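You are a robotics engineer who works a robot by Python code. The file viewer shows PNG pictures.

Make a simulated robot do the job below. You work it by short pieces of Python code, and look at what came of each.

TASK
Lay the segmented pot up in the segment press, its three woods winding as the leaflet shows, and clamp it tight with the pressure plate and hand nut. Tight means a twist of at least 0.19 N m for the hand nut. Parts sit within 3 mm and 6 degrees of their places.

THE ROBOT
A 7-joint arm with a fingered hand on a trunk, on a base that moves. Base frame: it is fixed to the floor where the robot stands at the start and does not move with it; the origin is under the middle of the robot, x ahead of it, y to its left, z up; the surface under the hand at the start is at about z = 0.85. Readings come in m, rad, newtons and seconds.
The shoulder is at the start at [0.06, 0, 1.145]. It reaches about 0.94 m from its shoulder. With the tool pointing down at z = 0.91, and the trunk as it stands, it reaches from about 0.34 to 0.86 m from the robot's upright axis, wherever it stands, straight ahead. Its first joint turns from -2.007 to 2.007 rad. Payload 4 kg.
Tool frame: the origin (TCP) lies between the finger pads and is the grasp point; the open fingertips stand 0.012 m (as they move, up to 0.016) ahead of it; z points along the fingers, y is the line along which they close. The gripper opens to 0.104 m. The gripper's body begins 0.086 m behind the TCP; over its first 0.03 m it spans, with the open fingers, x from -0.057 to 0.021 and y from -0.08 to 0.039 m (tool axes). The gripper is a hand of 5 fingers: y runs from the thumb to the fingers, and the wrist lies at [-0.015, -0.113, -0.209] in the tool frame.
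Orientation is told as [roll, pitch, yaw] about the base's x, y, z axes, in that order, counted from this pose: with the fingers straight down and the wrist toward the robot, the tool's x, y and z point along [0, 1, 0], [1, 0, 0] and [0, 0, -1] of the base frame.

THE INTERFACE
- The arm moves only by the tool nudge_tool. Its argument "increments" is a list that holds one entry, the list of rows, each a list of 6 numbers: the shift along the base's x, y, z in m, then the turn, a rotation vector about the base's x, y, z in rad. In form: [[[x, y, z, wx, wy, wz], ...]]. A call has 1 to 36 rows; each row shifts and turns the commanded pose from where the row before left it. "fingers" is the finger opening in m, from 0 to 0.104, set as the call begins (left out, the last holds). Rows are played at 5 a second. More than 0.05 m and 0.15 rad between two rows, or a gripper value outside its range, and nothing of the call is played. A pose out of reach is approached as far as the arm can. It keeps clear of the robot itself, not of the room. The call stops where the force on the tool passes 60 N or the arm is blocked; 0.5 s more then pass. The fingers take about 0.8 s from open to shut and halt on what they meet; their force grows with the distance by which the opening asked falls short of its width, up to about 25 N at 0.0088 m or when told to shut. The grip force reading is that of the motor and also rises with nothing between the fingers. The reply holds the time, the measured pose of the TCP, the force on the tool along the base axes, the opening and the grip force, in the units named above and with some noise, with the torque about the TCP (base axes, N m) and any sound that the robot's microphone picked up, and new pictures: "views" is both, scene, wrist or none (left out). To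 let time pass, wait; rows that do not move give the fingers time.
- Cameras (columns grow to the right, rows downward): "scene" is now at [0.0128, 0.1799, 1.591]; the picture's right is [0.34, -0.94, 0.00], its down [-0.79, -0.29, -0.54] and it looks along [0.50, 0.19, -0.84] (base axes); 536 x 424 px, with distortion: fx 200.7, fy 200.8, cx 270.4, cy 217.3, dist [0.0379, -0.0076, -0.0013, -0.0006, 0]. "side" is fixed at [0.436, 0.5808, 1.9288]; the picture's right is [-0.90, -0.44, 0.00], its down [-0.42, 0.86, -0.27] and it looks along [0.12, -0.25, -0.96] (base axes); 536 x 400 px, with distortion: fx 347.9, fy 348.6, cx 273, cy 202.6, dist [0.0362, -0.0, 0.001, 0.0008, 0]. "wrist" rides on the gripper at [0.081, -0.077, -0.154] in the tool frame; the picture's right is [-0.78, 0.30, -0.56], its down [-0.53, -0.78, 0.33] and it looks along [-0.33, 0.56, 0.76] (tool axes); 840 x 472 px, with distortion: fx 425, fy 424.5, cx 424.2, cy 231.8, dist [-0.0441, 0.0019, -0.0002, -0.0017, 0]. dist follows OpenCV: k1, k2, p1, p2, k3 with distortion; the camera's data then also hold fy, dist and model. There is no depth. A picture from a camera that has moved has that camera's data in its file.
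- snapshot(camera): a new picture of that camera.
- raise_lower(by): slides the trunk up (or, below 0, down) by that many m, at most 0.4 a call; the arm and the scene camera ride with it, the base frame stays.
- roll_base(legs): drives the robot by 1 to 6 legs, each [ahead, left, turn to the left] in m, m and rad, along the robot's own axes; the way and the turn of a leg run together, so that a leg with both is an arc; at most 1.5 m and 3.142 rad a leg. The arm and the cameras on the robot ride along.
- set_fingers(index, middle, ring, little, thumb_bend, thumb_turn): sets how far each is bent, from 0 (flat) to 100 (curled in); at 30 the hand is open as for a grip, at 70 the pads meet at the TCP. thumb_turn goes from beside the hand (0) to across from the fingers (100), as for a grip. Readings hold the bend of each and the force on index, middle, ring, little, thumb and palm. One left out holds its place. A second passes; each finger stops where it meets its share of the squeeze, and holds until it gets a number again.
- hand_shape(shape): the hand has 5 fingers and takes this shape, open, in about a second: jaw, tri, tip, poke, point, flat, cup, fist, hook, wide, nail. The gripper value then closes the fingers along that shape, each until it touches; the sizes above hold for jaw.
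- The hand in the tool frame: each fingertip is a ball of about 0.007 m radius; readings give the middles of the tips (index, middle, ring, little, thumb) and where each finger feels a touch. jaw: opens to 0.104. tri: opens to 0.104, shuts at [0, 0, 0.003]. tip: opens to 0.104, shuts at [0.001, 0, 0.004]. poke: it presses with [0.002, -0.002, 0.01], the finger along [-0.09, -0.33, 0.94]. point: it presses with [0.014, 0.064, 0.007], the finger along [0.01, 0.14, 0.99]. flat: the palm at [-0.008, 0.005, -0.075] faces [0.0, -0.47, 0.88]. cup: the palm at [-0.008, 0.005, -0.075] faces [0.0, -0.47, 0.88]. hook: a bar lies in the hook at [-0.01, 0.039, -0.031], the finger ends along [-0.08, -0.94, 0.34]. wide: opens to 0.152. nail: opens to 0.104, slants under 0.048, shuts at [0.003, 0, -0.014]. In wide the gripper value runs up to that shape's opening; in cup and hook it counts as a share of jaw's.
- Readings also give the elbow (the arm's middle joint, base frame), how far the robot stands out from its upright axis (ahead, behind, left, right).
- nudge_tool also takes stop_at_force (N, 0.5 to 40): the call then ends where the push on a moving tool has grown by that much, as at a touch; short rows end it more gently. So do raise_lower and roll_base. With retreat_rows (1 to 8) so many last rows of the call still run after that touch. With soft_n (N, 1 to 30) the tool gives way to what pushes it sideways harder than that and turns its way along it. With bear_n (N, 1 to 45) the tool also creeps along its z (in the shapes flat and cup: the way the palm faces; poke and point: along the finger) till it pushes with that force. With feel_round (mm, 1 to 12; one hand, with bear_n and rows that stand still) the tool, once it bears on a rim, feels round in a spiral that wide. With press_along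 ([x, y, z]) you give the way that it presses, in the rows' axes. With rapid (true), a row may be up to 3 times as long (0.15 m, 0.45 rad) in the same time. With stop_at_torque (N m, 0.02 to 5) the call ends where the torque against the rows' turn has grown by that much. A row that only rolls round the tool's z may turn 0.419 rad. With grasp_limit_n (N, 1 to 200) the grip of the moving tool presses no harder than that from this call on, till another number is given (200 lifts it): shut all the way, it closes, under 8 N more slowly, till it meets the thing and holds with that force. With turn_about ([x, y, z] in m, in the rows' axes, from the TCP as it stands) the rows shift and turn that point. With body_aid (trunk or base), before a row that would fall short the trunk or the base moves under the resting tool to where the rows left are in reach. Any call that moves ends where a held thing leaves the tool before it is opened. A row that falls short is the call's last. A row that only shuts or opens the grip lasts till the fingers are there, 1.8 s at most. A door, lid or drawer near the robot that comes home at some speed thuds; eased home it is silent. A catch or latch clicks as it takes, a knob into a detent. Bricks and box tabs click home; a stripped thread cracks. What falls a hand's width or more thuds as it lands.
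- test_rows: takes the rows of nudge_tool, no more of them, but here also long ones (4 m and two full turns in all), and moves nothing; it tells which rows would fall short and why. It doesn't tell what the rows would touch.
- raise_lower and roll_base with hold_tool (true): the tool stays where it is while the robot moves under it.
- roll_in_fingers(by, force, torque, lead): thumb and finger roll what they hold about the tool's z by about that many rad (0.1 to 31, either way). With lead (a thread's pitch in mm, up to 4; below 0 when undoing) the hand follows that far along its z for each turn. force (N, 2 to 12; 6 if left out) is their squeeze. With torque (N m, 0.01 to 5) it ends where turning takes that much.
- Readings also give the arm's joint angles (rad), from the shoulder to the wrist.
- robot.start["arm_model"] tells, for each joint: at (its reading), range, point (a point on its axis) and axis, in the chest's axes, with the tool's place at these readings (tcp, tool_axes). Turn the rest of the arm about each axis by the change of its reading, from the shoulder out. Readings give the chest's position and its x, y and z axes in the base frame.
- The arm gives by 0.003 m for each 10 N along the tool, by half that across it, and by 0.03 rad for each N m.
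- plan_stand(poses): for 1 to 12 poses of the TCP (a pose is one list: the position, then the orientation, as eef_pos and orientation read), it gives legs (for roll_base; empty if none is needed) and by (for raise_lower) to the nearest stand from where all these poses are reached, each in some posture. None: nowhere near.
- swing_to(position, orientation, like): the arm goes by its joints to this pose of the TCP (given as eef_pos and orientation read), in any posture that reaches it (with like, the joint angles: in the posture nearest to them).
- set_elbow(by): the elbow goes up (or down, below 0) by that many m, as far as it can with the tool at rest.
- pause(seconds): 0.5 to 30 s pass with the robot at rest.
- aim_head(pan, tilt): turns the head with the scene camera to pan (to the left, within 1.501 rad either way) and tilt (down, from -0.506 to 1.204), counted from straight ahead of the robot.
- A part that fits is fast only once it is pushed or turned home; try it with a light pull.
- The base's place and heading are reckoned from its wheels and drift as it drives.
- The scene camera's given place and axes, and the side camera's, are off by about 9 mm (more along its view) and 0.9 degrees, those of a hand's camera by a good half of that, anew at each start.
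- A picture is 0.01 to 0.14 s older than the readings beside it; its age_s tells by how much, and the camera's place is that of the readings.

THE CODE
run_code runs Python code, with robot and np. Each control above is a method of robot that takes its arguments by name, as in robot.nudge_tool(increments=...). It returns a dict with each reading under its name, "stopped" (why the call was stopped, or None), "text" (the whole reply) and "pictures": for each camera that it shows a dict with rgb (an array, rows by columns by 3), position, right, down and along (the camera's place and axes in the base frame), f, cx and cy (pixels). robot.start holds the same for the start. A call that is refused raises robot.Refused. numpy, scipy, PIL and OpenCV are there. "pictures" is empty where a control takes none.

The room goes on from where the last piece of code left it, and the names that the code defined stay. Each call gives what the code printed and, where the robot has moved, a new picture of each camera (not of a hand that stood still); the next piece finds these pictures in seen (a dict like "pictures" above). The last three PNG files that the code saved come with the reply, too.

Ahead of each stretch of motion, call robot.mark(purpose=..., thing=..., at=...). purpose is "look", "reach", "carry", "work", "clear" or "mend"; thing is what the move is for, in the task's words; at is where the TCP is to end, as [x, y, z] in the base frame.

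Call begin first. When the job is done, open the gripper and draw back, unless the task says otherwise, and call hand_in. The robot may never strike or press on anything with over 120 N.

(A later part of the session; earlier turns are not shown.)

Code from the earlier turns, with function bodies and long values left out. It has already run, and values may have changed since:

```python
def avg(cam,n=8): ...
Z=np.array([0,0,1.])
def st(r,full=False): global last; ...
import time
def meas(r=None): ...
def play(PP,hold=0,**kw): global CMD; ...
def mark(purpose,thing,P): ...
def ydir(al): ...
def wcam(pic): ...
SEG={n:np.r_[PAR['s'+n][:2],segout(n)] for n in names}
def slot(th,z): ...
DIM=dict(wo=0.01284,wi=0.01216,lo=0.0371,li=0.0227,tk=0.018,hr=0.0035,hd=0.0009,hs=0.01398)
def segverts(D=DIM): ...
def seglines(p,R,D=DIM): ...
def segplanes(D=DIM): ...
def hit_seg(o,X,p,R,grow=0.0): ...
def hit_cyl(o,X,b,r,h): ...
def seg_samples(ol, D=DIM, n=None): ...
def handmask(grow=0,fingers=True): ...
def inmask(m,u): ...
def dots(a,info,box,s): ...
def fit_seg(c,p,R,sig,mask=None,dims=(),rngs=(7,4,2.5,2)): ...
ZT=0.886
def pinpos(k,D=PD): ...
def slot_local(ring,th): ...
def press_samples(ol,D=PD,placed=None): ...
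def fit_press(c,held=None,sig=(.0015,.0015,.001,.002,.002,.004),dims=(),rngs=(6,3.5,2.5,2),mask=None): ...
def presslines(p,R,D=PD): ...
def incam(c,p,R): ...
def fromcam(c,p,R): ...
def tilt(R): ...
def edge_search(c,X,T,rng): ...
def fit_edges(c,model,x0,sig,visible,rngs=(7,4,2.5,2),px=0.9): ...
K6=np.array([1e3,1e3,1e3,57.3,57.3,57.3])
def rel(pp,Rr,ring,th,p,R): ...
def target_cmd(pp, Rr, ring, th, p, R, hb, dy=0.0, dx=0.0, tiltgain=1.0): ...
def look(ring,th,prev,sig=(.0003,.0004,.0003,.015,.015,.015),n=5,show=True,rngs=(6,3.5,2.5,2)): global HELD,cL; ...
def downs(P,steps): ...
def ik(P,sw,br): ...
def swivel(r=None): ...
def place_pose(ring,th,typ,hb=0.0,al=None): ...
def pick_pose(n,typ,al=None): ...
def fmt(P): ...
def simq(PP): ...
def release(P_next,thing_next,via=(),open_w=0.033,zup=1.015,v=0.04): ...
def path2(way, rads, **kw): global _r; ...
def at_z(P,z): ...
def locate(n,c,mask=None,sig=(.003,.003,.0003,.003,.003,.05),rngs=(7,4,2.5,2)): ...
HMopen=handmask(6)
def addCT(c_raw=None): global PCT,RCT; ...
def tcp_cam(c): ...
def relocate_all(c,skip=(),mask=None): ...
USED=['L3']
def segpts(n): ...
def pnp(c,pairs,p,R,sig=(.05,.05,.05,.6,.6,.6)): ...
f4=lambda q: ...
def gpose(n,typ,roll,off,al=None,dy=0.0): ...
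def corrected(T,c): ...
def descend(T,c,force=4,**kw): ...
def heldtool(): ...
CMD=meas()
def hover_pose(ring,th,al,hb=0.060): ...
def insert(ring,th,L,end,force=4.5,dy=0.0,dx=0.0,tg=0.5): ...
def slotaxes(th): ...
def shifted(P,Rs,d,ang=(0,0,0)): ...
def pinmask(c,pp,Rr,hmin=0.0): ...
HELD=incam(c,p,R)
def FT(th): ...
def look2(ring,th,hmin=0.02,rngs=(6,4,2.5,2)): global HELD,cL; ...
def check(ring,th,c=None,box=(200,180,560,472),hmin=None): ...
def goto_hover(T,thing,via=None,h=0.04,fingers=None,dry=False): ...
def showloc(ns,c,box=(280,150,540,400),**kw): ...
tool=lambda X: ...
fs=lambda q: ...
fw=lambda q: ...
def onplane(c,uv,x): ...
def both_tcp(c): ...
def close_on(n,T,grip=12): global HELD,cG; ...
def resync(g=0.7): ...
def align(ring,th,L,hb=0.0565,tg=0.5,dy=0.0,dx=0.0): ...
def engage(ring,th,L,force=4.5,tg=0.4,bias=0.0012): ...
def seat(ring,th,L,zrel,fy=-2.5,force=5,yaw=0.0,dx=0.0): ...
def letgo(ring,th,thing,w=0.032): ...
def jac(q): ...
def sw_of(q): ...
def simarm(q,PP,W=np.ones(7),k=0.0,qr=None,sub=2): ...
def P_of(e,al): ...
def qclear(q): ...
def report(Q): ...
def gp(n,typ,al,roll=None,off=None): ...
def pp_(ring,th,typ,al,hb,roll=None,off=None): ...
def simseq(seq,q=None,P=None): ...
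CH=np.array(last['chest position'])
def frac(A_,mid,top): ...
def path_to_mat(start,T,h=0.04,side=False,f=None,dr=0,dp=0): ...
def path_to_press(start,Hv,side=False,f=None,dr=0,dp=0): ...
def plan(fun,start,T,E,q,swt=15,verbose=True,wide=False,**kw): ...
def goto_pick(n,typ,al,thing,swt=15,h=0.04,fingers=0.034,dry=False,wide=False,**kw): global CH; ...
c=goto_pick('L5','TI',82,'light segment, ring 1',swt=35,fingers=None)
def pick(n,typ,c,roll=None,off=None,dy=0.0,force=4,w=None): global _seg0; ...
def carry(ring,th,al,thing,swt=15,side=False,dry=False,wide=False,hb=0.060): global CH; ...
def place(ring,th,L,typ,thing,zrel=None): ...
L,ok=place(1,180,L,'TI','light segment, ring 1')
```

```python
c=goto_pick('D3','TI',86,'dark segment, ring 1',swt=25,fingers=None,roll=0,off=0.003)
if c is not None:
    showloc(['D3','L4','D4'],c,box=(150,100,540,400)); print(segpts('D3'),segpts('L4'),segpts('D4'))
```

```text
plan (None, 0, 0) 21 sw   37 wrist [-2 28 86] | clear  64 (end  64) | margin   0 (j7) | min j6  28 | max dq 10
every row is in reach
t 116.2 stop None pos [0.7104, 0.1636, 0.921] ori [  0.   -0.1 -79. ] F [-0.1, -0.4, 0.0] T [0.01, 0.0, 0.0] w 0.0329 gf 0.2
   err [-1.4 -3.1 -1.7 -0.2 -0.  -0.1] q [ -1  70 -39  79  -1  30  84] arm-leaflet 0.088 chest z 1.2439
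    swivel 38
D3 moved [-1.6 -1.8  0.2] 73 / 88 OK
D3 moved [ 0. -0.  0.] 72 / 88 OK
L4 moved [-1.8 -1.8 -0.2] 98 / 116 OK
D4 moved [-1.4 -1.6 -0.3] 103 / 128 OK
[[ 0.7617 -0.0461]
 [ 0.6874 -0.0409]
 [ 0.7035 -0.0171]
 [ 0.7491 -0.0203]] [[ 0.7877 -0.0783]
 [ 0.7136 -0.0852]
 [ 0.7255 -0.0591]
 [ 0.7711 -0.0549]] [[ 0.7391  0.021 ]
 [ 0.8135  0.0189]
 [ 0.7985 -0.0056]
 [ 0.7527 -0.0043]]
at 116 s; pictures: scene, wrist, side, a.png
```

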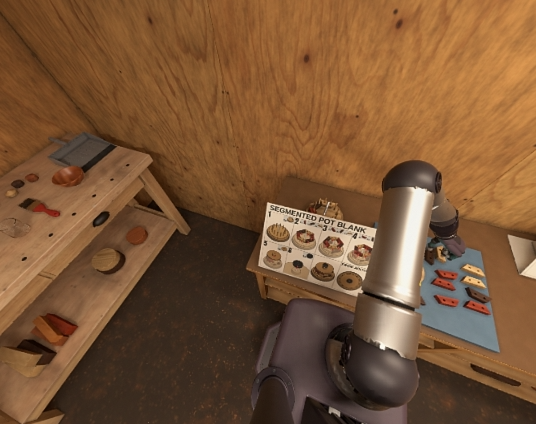

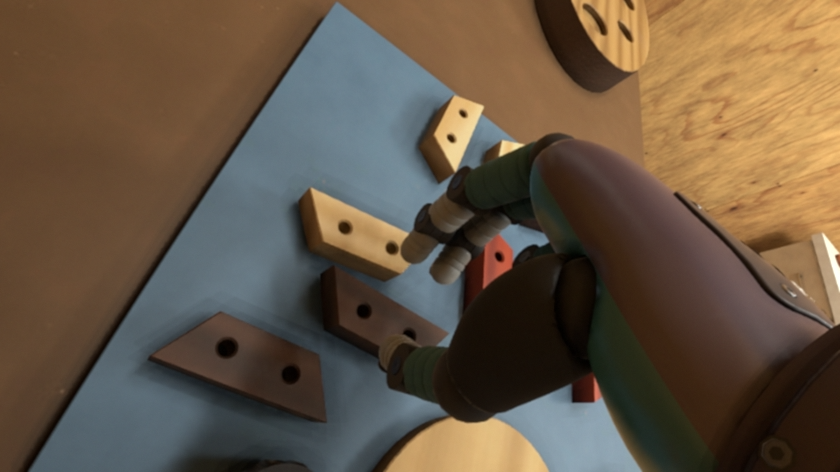

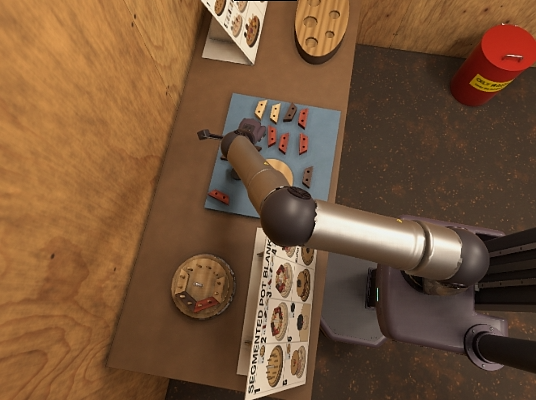

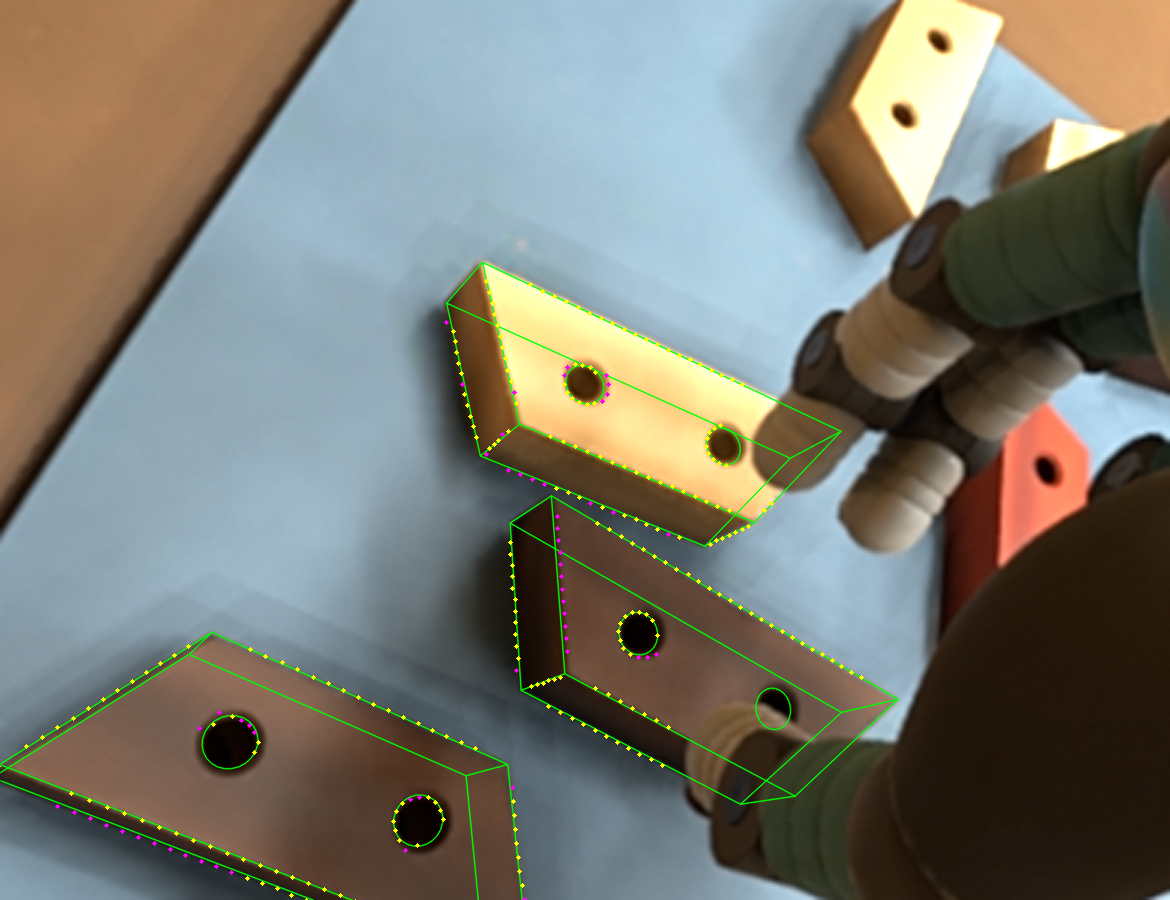

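```python
def hook(n,typ,c,side,delta,gap,roll=None,off=None):
    global _seg0
    roll=(10 if typ=='TI' else 0) if roll is None else roll; off=(0.005 if typ=='TI' else -0.008) if off is None else off
    face=DIM['wo'] if (typ=='TI')==(side>0) else DIM['wi']; ft=np.array(last['fingertips']); ty=ft[:2,1].mean() if side>0 else -ft[4,1]; tz=0.004 if side>0 else 0.003
    s=min(0.007,gap*0.47); h=max(np.sqrt(max(0.007**2-s*s,0)),0.0099-(gap-s),0.0025)+0.0003
    T0=gpose(n,typ,0,off,dy=side*(face+s-ty)); T0[2]=ZT+h+tz; T0=corrected(T0,c); y=ydir(T0[3]); zg=T0[2]-(ZT+h+tz)+(0.8835 if roll else 0.8827)
    PP=list(path2([at_z(T0,T0[2]+0.008),T0],[0.003],v=0.006,w=0.07,acc=0.6)); nst=max(4,int(np.ceil(delta/0.003)))
    for i in range(1,nst+1):
        t=i/nst; P=T0.copy(); P[:3]-=side*y*delta*t; P[2]=T0[2]+(zg-T0[2])*min(1,t**1.2); P[4]=roll*np.clip(2*t-1,0,1); PP.append(P)
    r=play(np.array(PP),stop_at_force=5); print('   ',r['finger forces'],r.get('touch'))
    SEG[n][:2]-=(side*y*(delta+0.007-s))[:2]
    c=wcam(avg('wrist',4)); ok=showloc([n],c,rngs=(10,6,3,2))[0]
    if r['stopped'] or not ok: return False
    _seg0=SEG[n].copy(); T=gpose(n,typ,roll,off,dy=-side*0.002); print('    turn',round(T[3]-CMD[3],1))
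    if abs(T[3]-CMD[3])>6: return False
    ok=close_on(n,T)
    if ok: USED.append(n)
    return ok
ok=hook('D3','TI',c,+1,0.010,0.0136); print(ok)
```

```text
t 118.9 stop None pos [0.7097, 0.1795, 0.8831] ori [ -9.8  -0.2 -78.7] F [0.8, -0.3, 0.5] T [0.01, 0.0, 0.01] w 0.0332 gf 0.0
   err [ 1.9 -2.1 -0.9 -0.3 -0.2 -0.2] q [ -1  78 -37  69  -2  42  83] arm-leaflet 0.069 chest z 1.2439
    [0.0, 0.0, 0.0, 0.0, 0.1, 0.0] None
D3 moved [ 0.8 -0.1 -1.2] 47 / 61 OK
    turn -1.2
D3 moved [ 0.  -0.   0.1] 50 / 63 OK
   off target [ 0.1 -2.5  1. ]
t 120.1 stop None pos [0.71, 0.1776, 0.8828] ori [ -9.8  -0.2 -78.7] F [0.0, 0.7, -0.2] T [0.01, 0.02, -0.02] w 0.0203 gf 12.3
   err [ 2.2 -1.6 -1.2 -0.3 -0.2 -0.2] q [ -1  78 -37  68  -2  42  82] arm-leaflet 0.069 chest z 1.2439
    [6.3, 5.2, 0.0, 0.0, 11.5, 0.0]
   in hand [ 0.6 -1.5  0.2 -0.4  0.1  2.6] 44 / 84 (array([-6.8,  0.8, -2.9]), array([179.8,  -9.8, 178.2]))
False
at 120 s; pictures: scene, wrist, side, a.png
```

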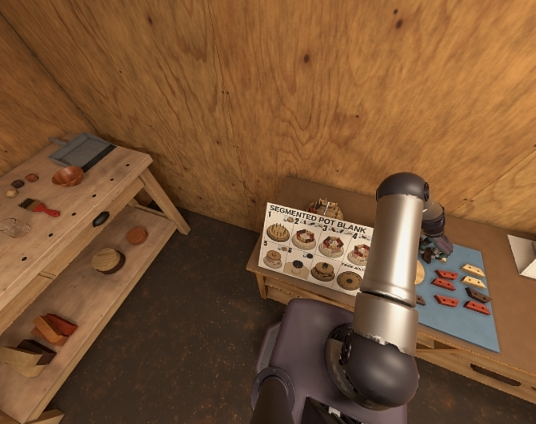

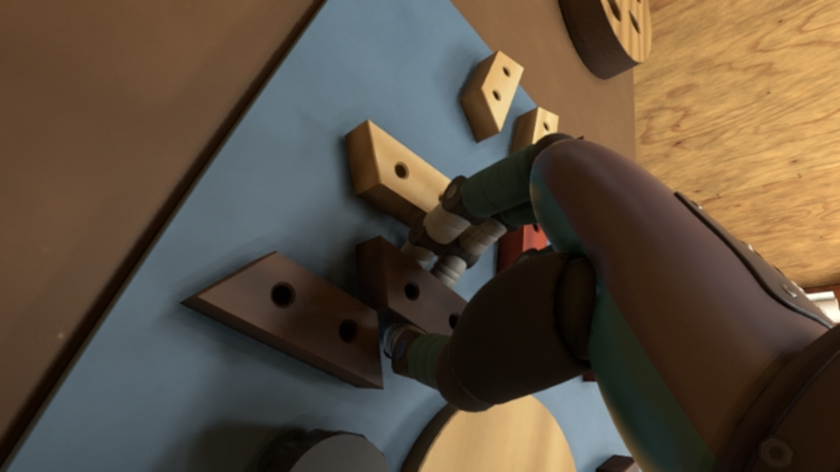

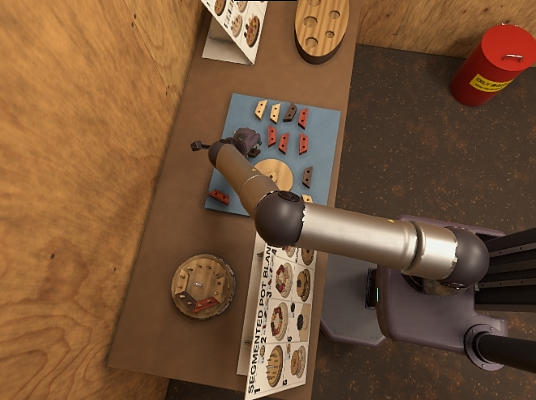

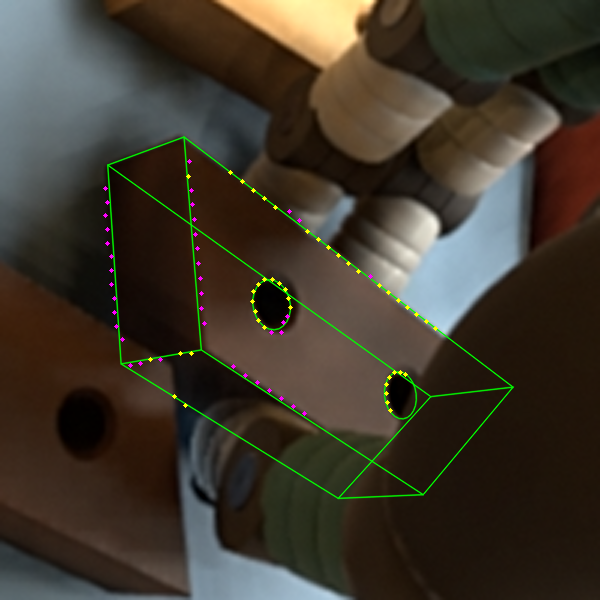

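```python
USED.append('D3'); relocate_all(cG)
L=carry(1,240,60,'dark segment, ring 1',swt=25)
```

```text
D4 moved [-0.4 -0.   0.3] 93 / 111 OK
plan (None, 0, 0) 18 sw   34 wrist [ 14  89 127] | clear  70 (end  87) | margin  19 (j6) | min j6  41 | max dq  6
every row is in reach
t 124.1 stop None pos [0.6297, 0.5629, 0.962] ori [  -9.7   -0.7 -106.6] F [0.6, 0.1, -0.2] T [-0.02, -0.03, -0.02] w 0.0193 gf 11.6
   err [-0.8 -0.9  0.7 -0.2 -0.  -0.2] q [-31  75 -35  52  12  92 125] arm-leaflet 0.121 chest z 1.2439
    [6.2, 5.6, 0.0, 0.0, 11.6, 0.1] swivel 34
held [-0.3 -0.3  0.1 -2.2  1.2 -0.7] 67 / 83 | press [-1.18 -1.07  0.51 -0.03  0.03 -0.09] 211 / 263 | off [-2.49 -0.61 59.32] ang [-1.89  1.2  -0.69]
    (array([-6.7,  0.7, -3. ]), array([177.5, -11. , 178.9]))
at 124 s; pictures: scene, wrist, side, a.png
```

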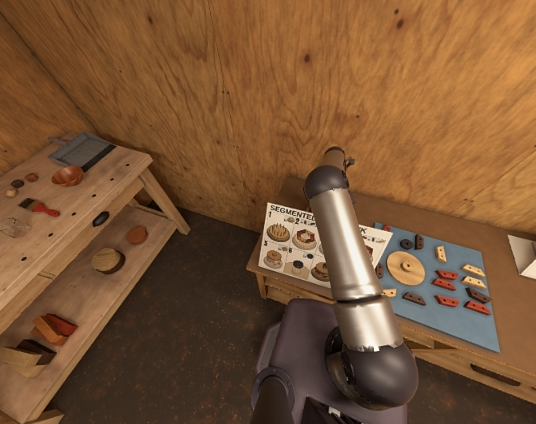

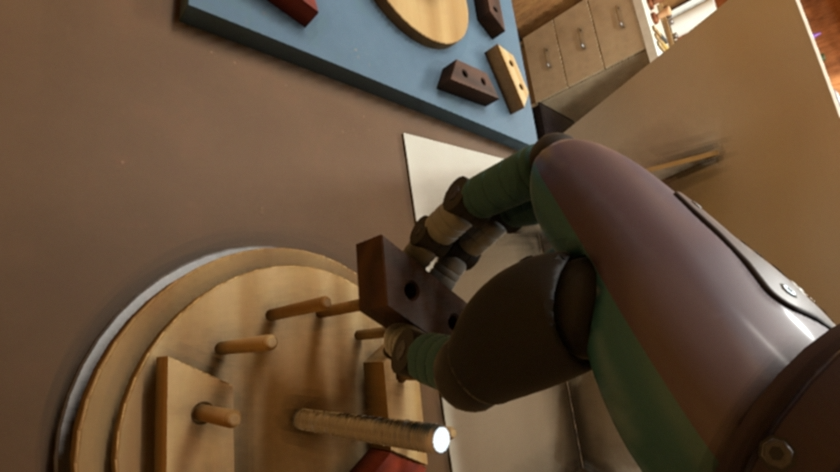

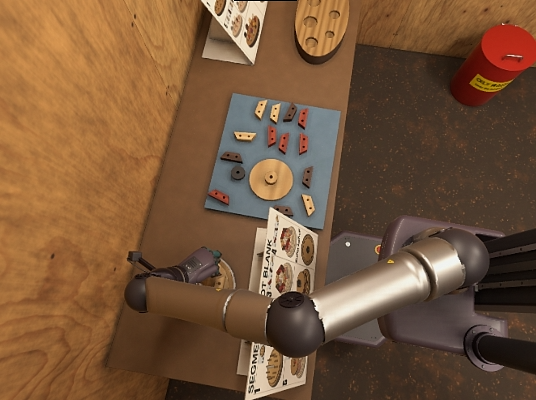

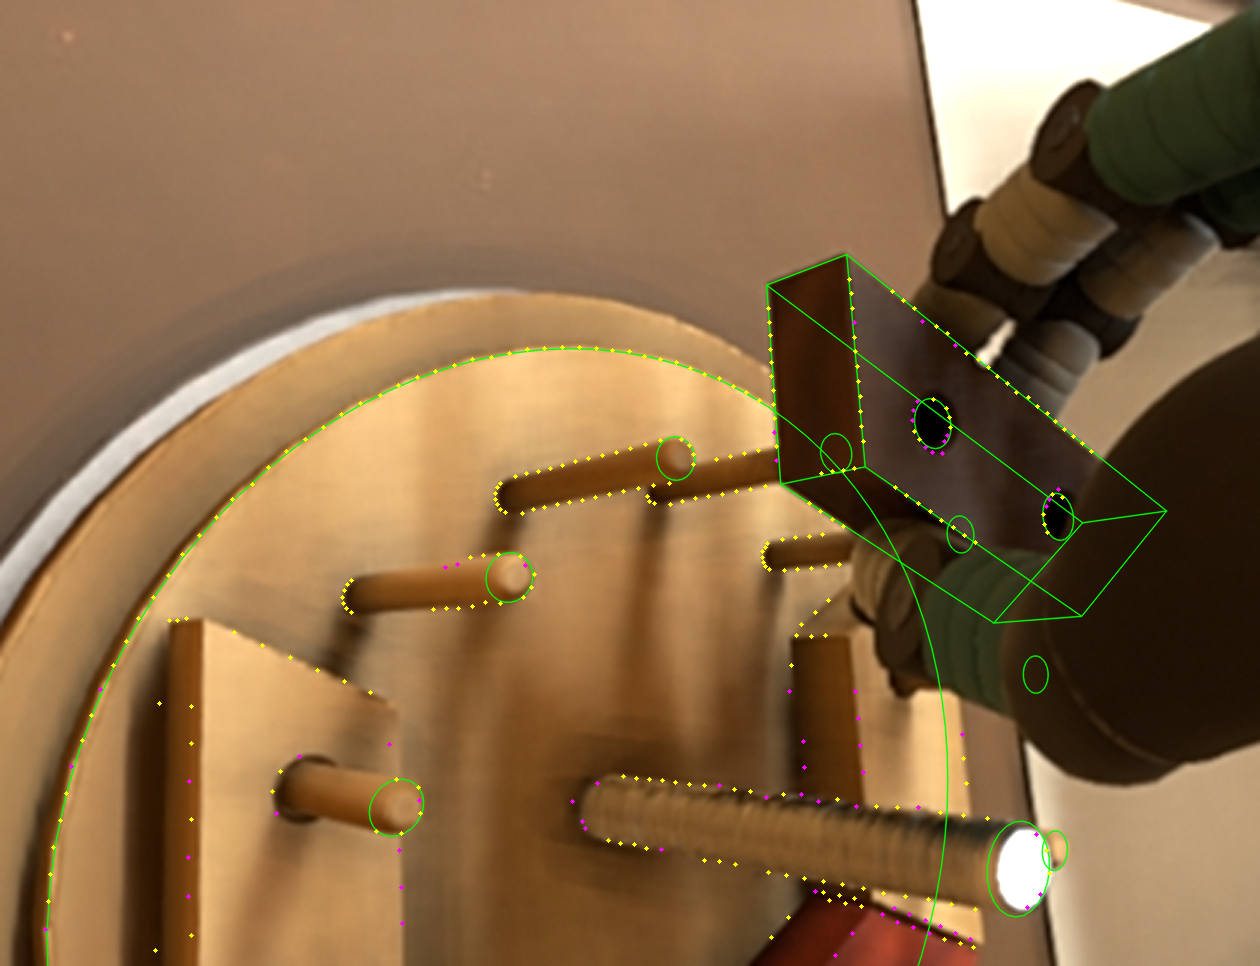

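```python
cRing=cL; LRing=L
L,ok=place(1,240,L,'TI','dark segment, ring 1')
```

```text
corr [-2.4  0.3 -2.9  0.5  0.6 -1. ]
t 125.6 stop None pos [0.6264, 0.5628, 0.9574] ori [ -10.4   -1.5 -106.2] F [0.0, -0.6, 0.1] T [0.01, 0.03, 0.0] w 0.0196 gf 12.5
   err [-1.7 -1.3 -1.  -0.5  0.  -0.1] q [-31  76 -35  51  12  92 125] arm-leaflet 0.117 chest z 1.2439
held [-0.  -0.   0.  -0.1  0.4  0.5] 68 / 84 | press [-0.33 -2.19  0.06 -0.06  0.01 -0.04] 217 / 269 | off [ 0.04  0.34 55.7 ] ang [-1.29  0.91  0.14]
   corr [ 0.2  0.4 -0.8 -0.2  0.4 -0.5]
t 128.3 stop None pos [0.629, 0.5627, 0.9267] ori [ -10.7   -1.9 -106. ] F [-1.6, -1.5, 0.6] T [0.05, 0.01, 0.02] w 0.0201 gf 12.0
   err [ 1.  -0.6 -0.  -0.1 -0.   0. ] q [-30  80 -34  48  13  92 126] arm-leaflet 0.096 chest z 1.2439
   F,T (array([1.5, 1.7, 0.9]), array([-0.05, -0.02,  0.02])) [6.3, 6.6, 0.0, 0.1, 11.5, 0.0] swivel 33
held [ 0.2 -0.3  1.2 -0.3  0.1  0.6] 42 / 45 | off [-0.1  -0.54 25.75] ang [-1.06  0.76  0.64]
   side step [0.5 1.8 0. ]
t 130.3 stop stopped in row 7: the force on the tool changed by as much as was asked; the commanded pose now lies on the row's line, as far along as the tool got pos [0.6268, 0.5624, 0.9186] ori [ -10.7   -1.9 -106. ] F [-0.7, 0.9, 1.1] T [0.05, 0.01, -0.01] w 0.0215 gf 12.4
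t: 130.3
   err [-0.2  0.7  8.1 -0.1 -0.   0. ] q [-30  81 -34  48  13  91 126] arm-leaflet 0.091 chest z 1.2438
   F,T (array([ 0.9, -0.7,  1.1]), array([-0.05, -0.02, -0.01])) [5.6, 5.6, 0.1, 0.0, 11.7, 0.0]
held [ 0.1 -0.3 -1.   0.7 -0.8  0.2] 29 / 38 | off [ 0.78  0.88 16.41] ang [-0.37 -0.11  0.89]
not past the edge
at 130 s; pictures: scene, wrist, side, a.png
```

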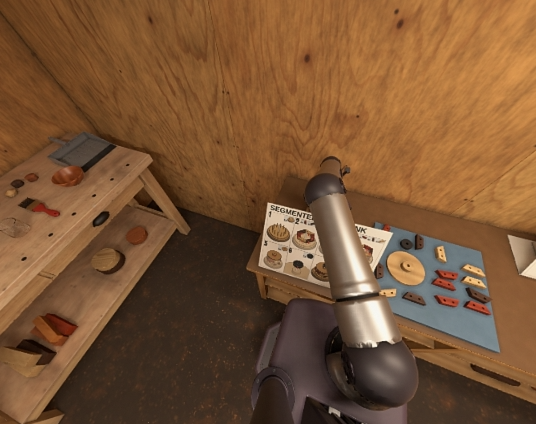

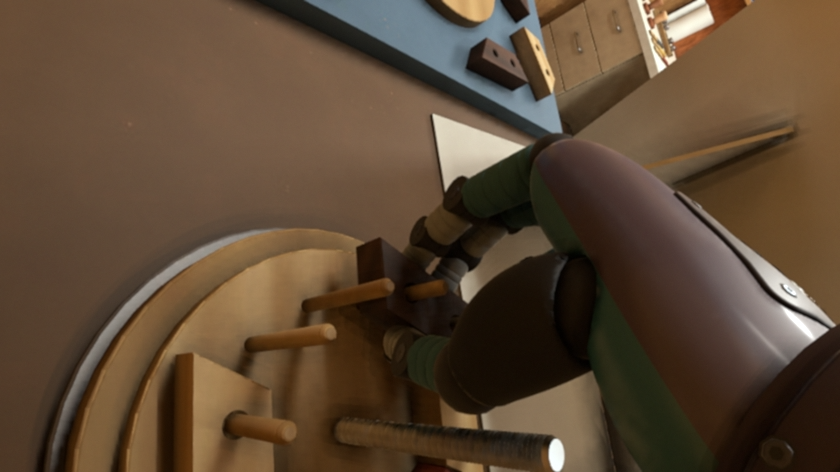

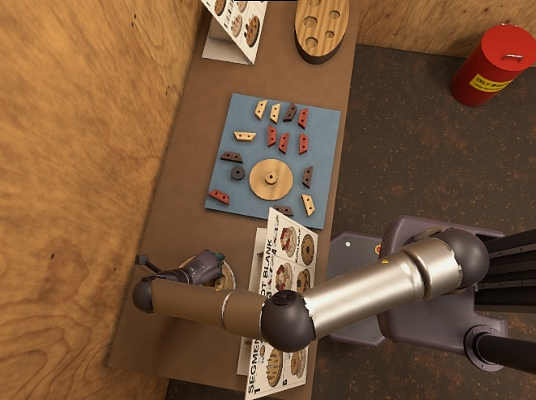

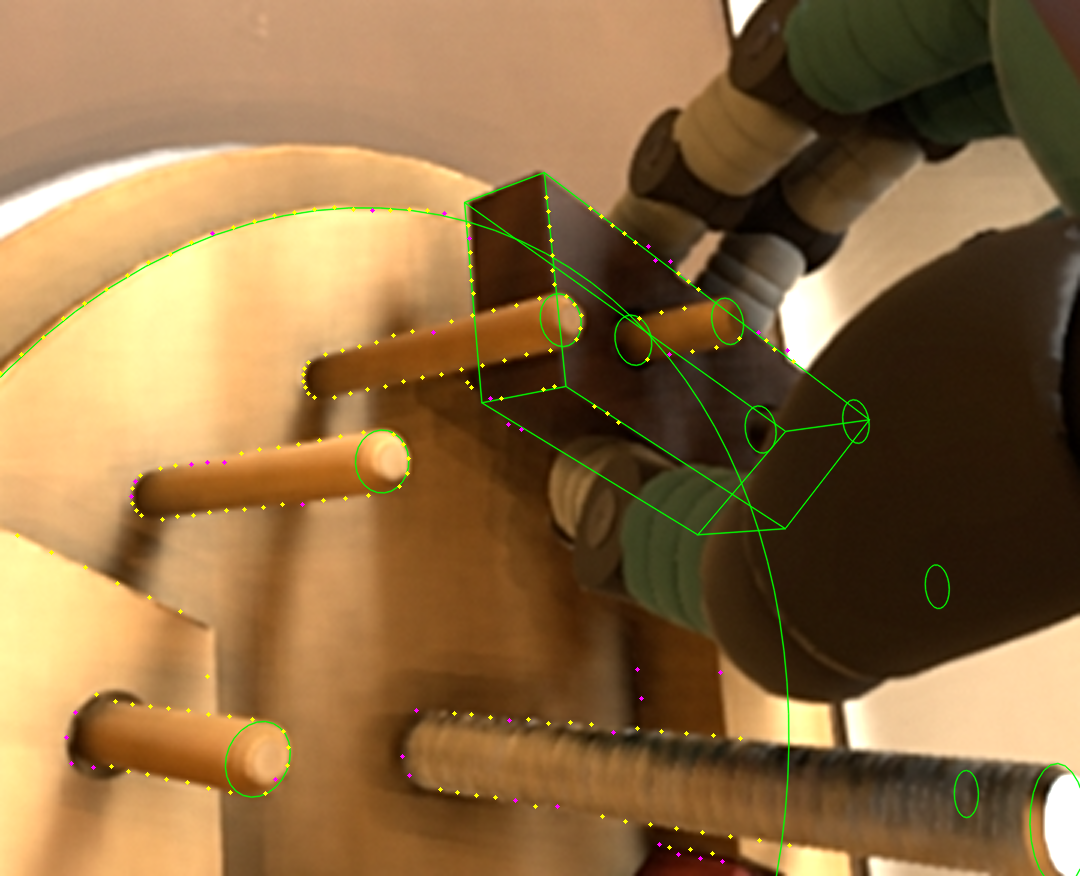

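```python
def retry(ring,th,d=(-0.0005,0.0011),yaw=1.6,depth=0.0085):
    Rs=slotaxes(th); T1=shifted(CMD,Rs,[d[0],d[1],0.0022],(0,0,yaw)); mark('mend',THING,at_z(CMD,CMD[2]-0.008))
    steps=[0.001,0.001,0.001,0.0012]+[0.002]*int(np.ceil((depth-0.002)/0.002))
    r=play(np.array([CMD,T1]+downs(T1,steps)),stop_at_force=5); print('   F,T',FT(th),r['finger forces'])
    return look2(ring,th,0.018*ring+0.01)
THING='dark segment, ring 1'
L=retry(1,240,depth=0.006)
```

```text
t 132.3 stop None pos [0.6261, 0.5626, 0.9126] ori [ -10.7   -2.  -104.6] F [0.2, 1.8, 1.0] T [0.04, -0.01, -0.01] w 0.0201 gf 11.4
   err [-0.9  1.4  0.  -0.2  0.1 -0.1] q [-30  81 -34  48  12  90 125] arm-leaflet 0.087 chest z 1.2439
   F,T (array([ 0.3, -1.8,  1. ]), array([-0.04, -0.  , -0.01])) [5.1, 4.7, 0.0, 0.1, 12.5, 0.1]
held [-0.  -0.5  0.1 -0.4  0.9 -0.8] 35 / 39 | off [ 0.62  0.94 11.07] ang [-0.84  0.81  1.59]
at 132 s; pictures: scene, wrist, side, a.png
```

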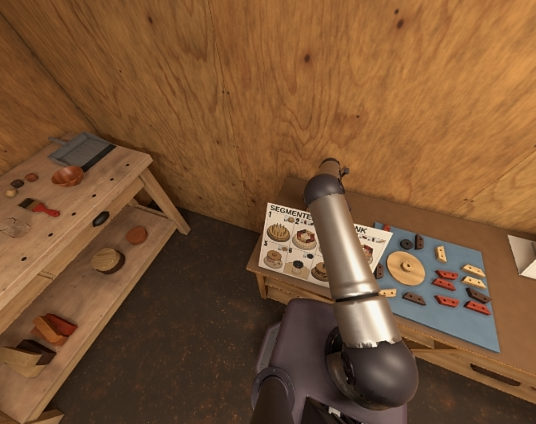

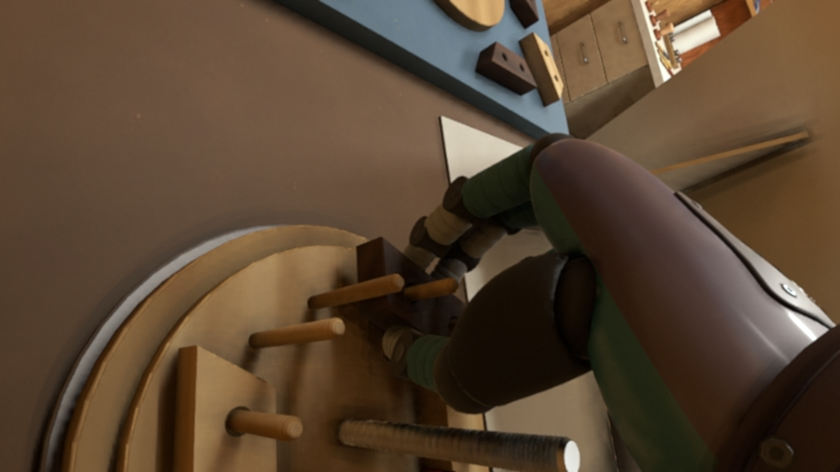

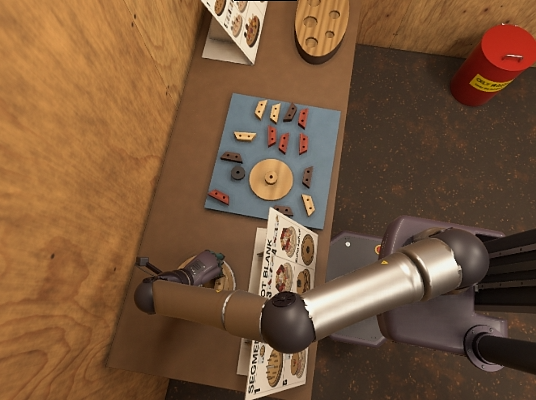

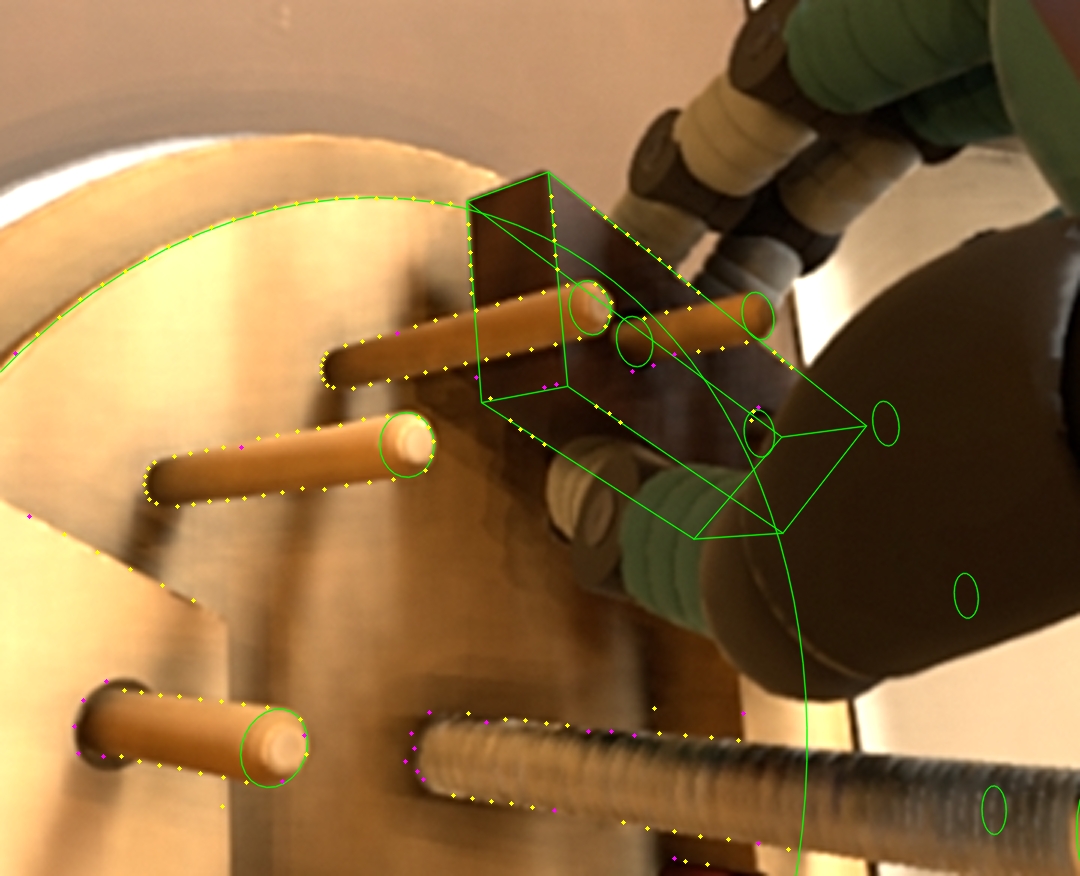

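```python
def snug(th,dz,yaw,d=(0.0008,0.0003)):
    Rs=slotaxes(th); T1=shifted(CMD,Rs,[d[0],d[1],-dz],(0,0,yaw)); n=max(2,int(np.ceil(dz/0.003)))
    r=play(np.array([CMD+(T1-CMD)*i/n for i in range(n+1)]),stop_at_force=5); print('   F,T',FT(th),r['finger forces'])
mark('carry','dark segment, ring 1',at_z(CMD,0.9105))
snug(240,0.002,-2.4); letgo(1,240,'dark segment, ring 1')
def survey(c,ring,ths):
    pp,Rr,Dp,ip=fit_press(c,fromcam(c,*HELD) if last['gripper_force']>3 or c is cRing else None,sig=(.003,.003,.0006,.002,.002,.003),mask=HMopen)
    for th in ths:
        ps,Rs_=slot_local(ring,th); p,R,D,i1=fit_seg(c,pp+Rr@ps,Rr@Rs_,[.001,.001,.0003,.002,.002,.03],pinmask(c,pp,Rr,0.0)|HMopen,rngs=(5,3,2))
        d,an=rel(pp,Rr,ring,th,p,R); print(th,np.round(d-Z*18*(ring-1),2),np.round(an,2),'sd',np.round((i1['sd']*K6)[[0,1,5]],2),i1['good'],'/',i1['n'])
survey(cRing,1,[0,180])
```

```text
t 133.3 stop None pos [0.6257, 0.5611, 0.9116] ori [ -10.5   -1.9 -106.8] F [1.9, 3.4, 0.5] T [0.06, -0.04, -0.03] w 0.0201 gf 11.8
   err [-0.5 -0.   1.   0.  -0.1  0.1] q [-29  81 -34  48  13  90 127] arm-leaflet 0.086 chest z 1.2439
   F,T (array([-1. , -3.8,  0.5]), array([-0.07,  0.02, -0.03])) [4.5, 5.0, 0.0, 0.0, 13.2, 0.1]
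t 135.4 stop None pos [0.6255, 0.5611, 0.912] ori [ -10.7   -2.  -106.9] F [0.2, -0.8, -0.3] T [-0.01, 0.04, 0.0] w 0.0316 gf 0.0
   err [-0.7 -0.   1.4 -0.1 -0.  -0.1] q [-29  81 -34  48  13  91 127] arm-leaflet 0.087 chest z 1.2439
    [0.1, 0.0, 0.0, 0.0, 0.1, 0.1] [ 0.1 -0.4 -0. ]
seat [ 0.24 -0.48  1.1 ] [-0.06  0.2   0.64] 24 / 37
0 [-0.45 -0.95 -0.02] [ 0.02 -0.01 -0.37] sd [0.12 0.11 0.31] 56 / 57
180 [-0.12  0.61  0.03] [-0.02 -0.01  1.11] sd [0.13 0.26 0.35] 53 / 66
at 135 s; pictures: scene, wrist, side, a.png
```

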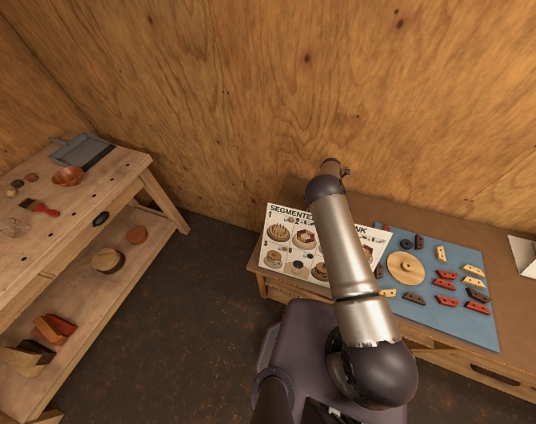

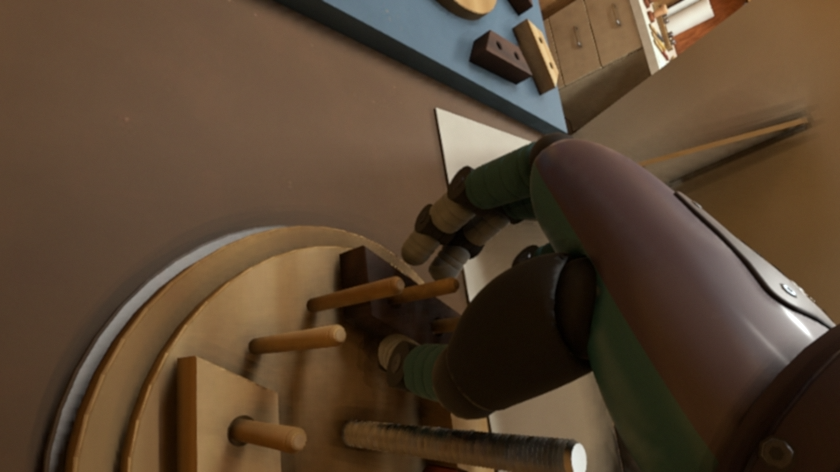

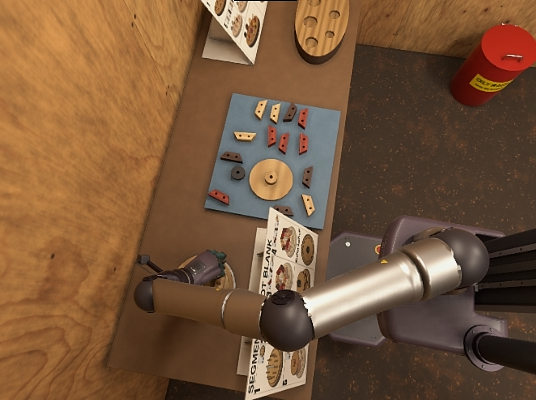

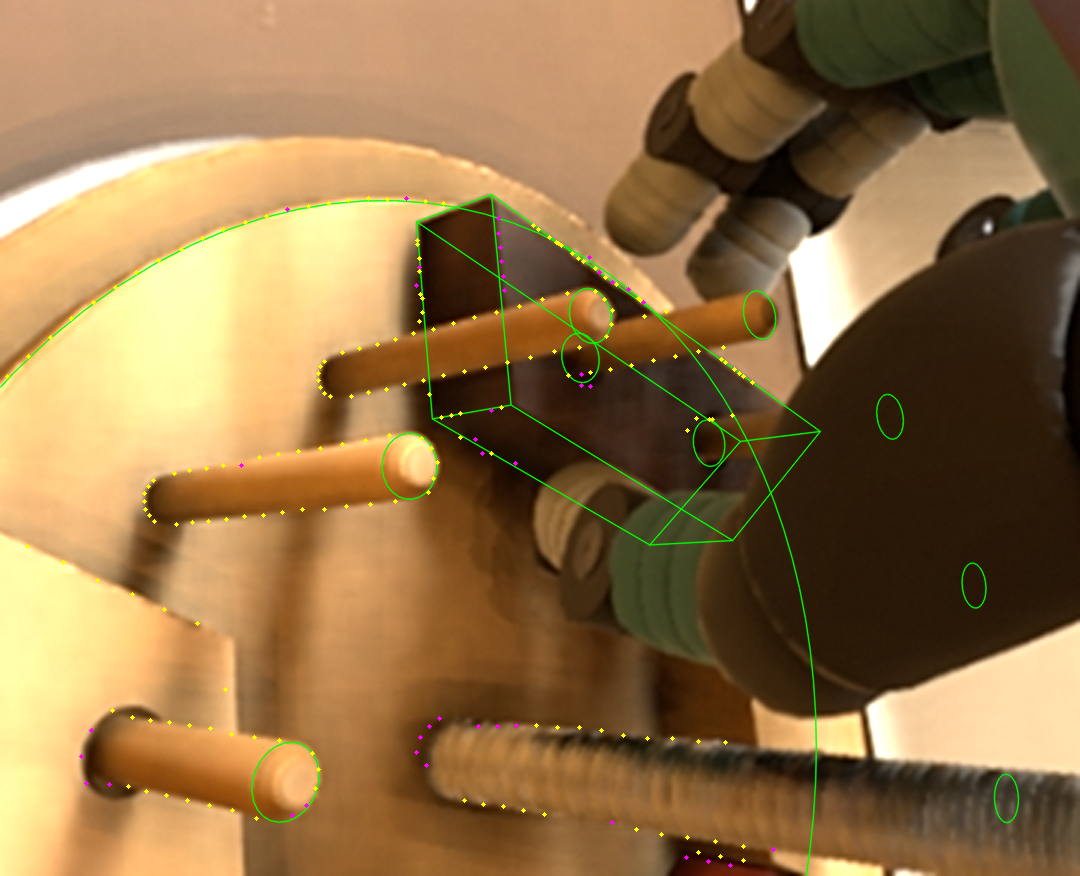

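```python
def engage(ring,th,L,force=5,tg=0.5,bias=0.0021,yawb=0.0):
    Rs=slotaxes(th); h0=min(L[4][2]*1e-3-0.0008,0.0575); T1=target_cmd(L[0],L[1],ring,th,L[2],L[3],h0,tiltgain=tg,dy=0.0003); print('   corr',np.round((T1-CMD)*[1e3,1e3,1e3,1,1,1],1))
    tgt=0.018*ring+0.0065; PP=[CMD,T1]; h=h0; b=0
    while h>tgt+1e-4:
        s=0.0016 if h>0.0495 else (0.0025 if ring==2 else 0.0046); s=min(s,h-tgt); h-=s
        nb=np.clip((0.0505-h)/0.007,0,1); PP.append(PP[-1]+np.r_[Rs@[0,(nb-b)*(bias-0.0003),-s],(nb-b)*yawb,0,0]); b=nb
    r=play(np.array(PP),stop_at_force=force+1,hold=2); print('   F,T',FT(th),r['finger forces'],'swivel',round(swivel()))
    return look2(ring,th,0.018*ring+0.024)
def seat(ring,th,L,zrel,fy=-2.8,fx=0.0,force=5,yaw=0.0):
    Rs=slotaxes(th); F=FT(th)[0]; d=np.array([(F[0]-fx)/2.2*0.8,(F[1]-fy)/2.3+(0 if F[1]<-0.7 else (0.6 if F[1]<0.7 else 1.5)),0]); d[:2]=np.clip(d[:2],-1.8,3.2); print('   side step',np.round(d,1))
    T1=shifted(CMD,Rs,d*1e-3-Z*0.001,(0,0,yaw)); h=meas()[2]-0.001-zrel; steps=[]
    while h>1e-4: s=min(h,0.002 if sum(steps)<0.007 else (0.004 if h>0.005 else 0.0025)); steps.append(s); h-=s
    r=play(np.array([CMD]+downs(T1,steps)),stop_at_force=force); print('   F,T',FT(th),r['finger forces'])
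    return look2(ring,th,0.018*ring+0.01)
c=goto_pick('R2','TO',179,'red segment, ring 1',swt=15,fingers=None,wide=True,dry=True)
```

```text
plan (0.2, 0, -12) 27 sw   28 wrist [-89 -54  57] | clear  79 (end 286) | margin  18 (j6) | min j6   4 | max dq 12
every row is in reach
at 135 s; pictures: scene, wrist, side
```

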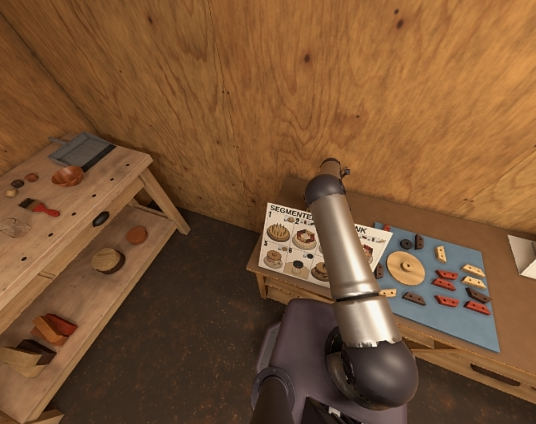

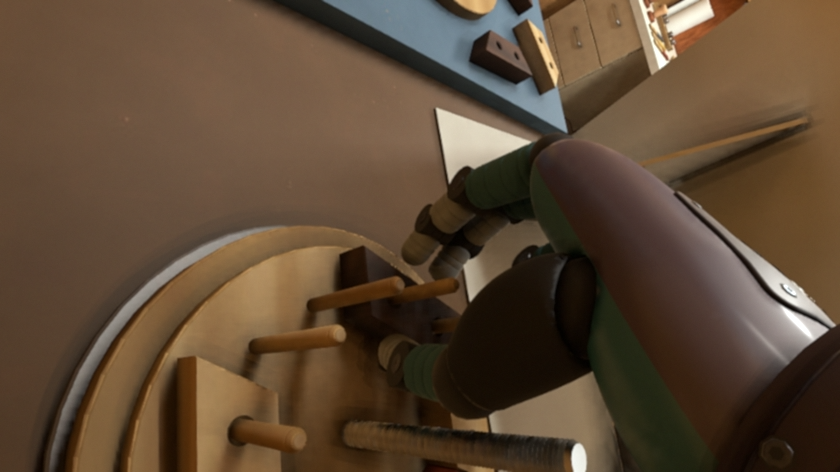

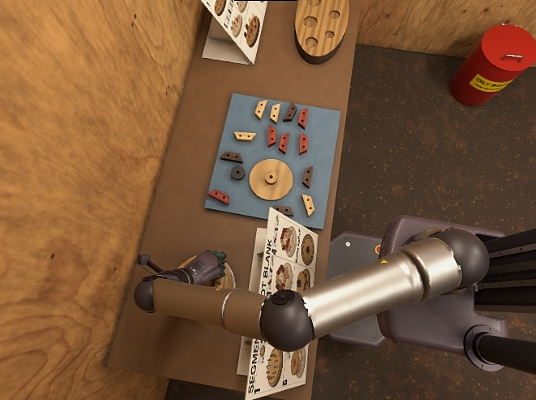

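```python
def simplan(seq,q,P):
    for it in seq:
        n,typ,a1,rg,th,a2=it[:6]; kw=it[6] if len(it)>6 else {}
        T=gp(n,typ,a1,**kw); b=plan(path_to_mat,P,T,T,q,15,False,side=n=='D5'); print(n,'a%4d'%T[3],b[3],report(b[2])); q=b[2][-1]
        Hv=pp_(rg,th,typ,a2,0.060,**kw); E=pp_(rg,th,typ,a2,max(0.018*(rg-1),0.009),**kw); b=plan(path_to_press,T,Hv,E,q,15,False,side=n=='D5'); print('  ',rg,'%3d'%th,b[3],report(b[2])); q=b[2][-1]; P=E
    return q,P
SEQ=[('R2','TO',179,1,300,300),('D6','TO',179,2,270,270),('R3','TI',186,2,330,150),('L6','TI',205,2,30,210),('D5','TI',274,2,90,270),('R6','TI',253,2,150,330),('L4','TI',96,2,210,30)]
t0=time.time(); q_,P_=simplan(SEQ,np.array(last['joint angles']),CMD); print(time.time()-t0)
```

```text
R2 a 179 (0.2, 0, -12) sw   28 wrist [-89 -54  57] | clear  79 (end 286) | margin  18 (j6) | min j6   4 | max dq 12
   1 300 (None, 0, 0) sw   15 wrist [-133  -85   45] | clear 104 (end 104) | margin  24 (j6) | min j6  54 | max dq  6
D6 a 179 (None, 0, 0) sw   23 wrist [-62 -52  23] | clear 104 (end 123) | margin  24 (j6) | min j6  48 | max dq  7
   2 270 (None, 0, 0) sw   11 wrist [-122  -62   52] | clear  70 (end  77) | margin  30 (j4) | min j6  46 | max dq  7
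R3 a 186 (None, 0, 0) sw   21 wrist [-70 -47  21] | clear  70 (end 181) | margin  38 (j5) | min j6  46 | max dq  5
   2 330 (None, 0, 0) sw   18 wrist [-37  30  84] | clear  33 (end  75) | margin  38 (j4) | min j6   1 | max dq  6
L6 a 205 (0.1, 0, 0) sw   15 wrist [-56 -53 -15] | clear  35 (end  37) | margin  17 (j4) | min j6   2 | max dq  9
   2  30 (0.1, 0, 0) sw  -19 wrist [-118   12   85] | clear  37 (end  63) | margin  18 (j4) | min j6   1 | max dq 10
D5 a 273 (None, 0, 0) sw    2 wrist [-131  -51    4] | clear  20 (end  28) | margin  27 (j5) | min j6   7 | max dq 33
   2  90 (0.9, 0, 0) sw   -5 wrist [-124  -38   47] | clear  21 (end  55) | margin  26 (j5) | min j6  37 | max dq  7
R6 a 253 (None, 0, 0) sw    3 wrist [-123  -52   37] | clear  38 (end 114) | margin  35 (j5) | min j6  37 | max dq  4
   2 150 (None, 0, 0) sw   -3 wrist [-154  -76   22] | clear  81 (end 116) | margin  10 (j5) | min j6  52 | max dq  4
Traceback (most recent call last):
  File "code75", line 9, in <module>
    t0=time.time(); q_,P_=simplan(SEQ,np.array(last['joint angles']),CMD); print(time.time()-t0)
                          ~~~~~~~^^^^^^^^^^^^^^^^^^^^^^^^^^^^^^^^^^^^^^^^
  File "code75", line 5, in simplan
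    T=gp(n,typ,a1,**kw); b=plan(path_to_mat,P,T,T,q,15,False,side=n=='D5'); print(n,'a%4d'%T[3],b[3],report(b[2])); q=b[2][-1]
                                                                                                ~^^^
TypeError: 'NoneType' object is not subscriptable
at 135 s; pictures: none, as the robot has not moved
```

```python
c=goto_pick('R2','TO',179,'red segment, ring 1',swt=15,fingers=None,wide=True)
if c is not None:
    showloc(['R2','D2','R3'],c,box=(150,100,540,400)); print(segpts('R2'),segpts('D2')); relocate_all(c,skip=('R2','D2','R3'))
```

```text
plan (0.2, 0, -12) 27 sw   28 wrist [-89 -54  57] | clear  79 (end 286) | margin  18 (j6) | min j6   4 | max dq 12
every row is in reach
t 141.9 stop None pos [0.6004, -0.0224, 0.921] ori [ 0.  -0.2 14.4] F [-0.7, 0.6, -0.1] T [-0.01, 0.02, 0.0] w 0.0316 gf 0.1
   err [ 1.2 -0.5 -1.7 -0.3  0.  -0.2] q [ 43  69 -35  78 -87 -59  59] arm-leaflet 0.286 chest z 1.2445
    swivel 34
R2 moved [0.8 0.3 0.4] 89 / 98 OK
R2 moved [ 0. -0. -0.] 89 / 98 OK
D2 moved [ 0.4  0.2 -0.1] 88 / 96 OK
R3 moved [0.  0.  0.2] 111 / 147 OK
[[ 0.5593 -0.2103]
 [ 0.5599 -0.1358]
 [ 0.5847 -0.1504]
 [ 0.5843 -0.1962]] [[ 0.6365 -0.1521]
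 [ 0.6177 -0.2242]
 [ 0.5973 -0.2041]
 [ 0.6088 -0.1597]]
R4 moved [0.8 0.3 0.3] 105 / 138 OK
R5 moved [ 0.   0.2 -0.6] 141 / 157 OK
at 142 s; pictures: scene, wrist, side, a.png
```

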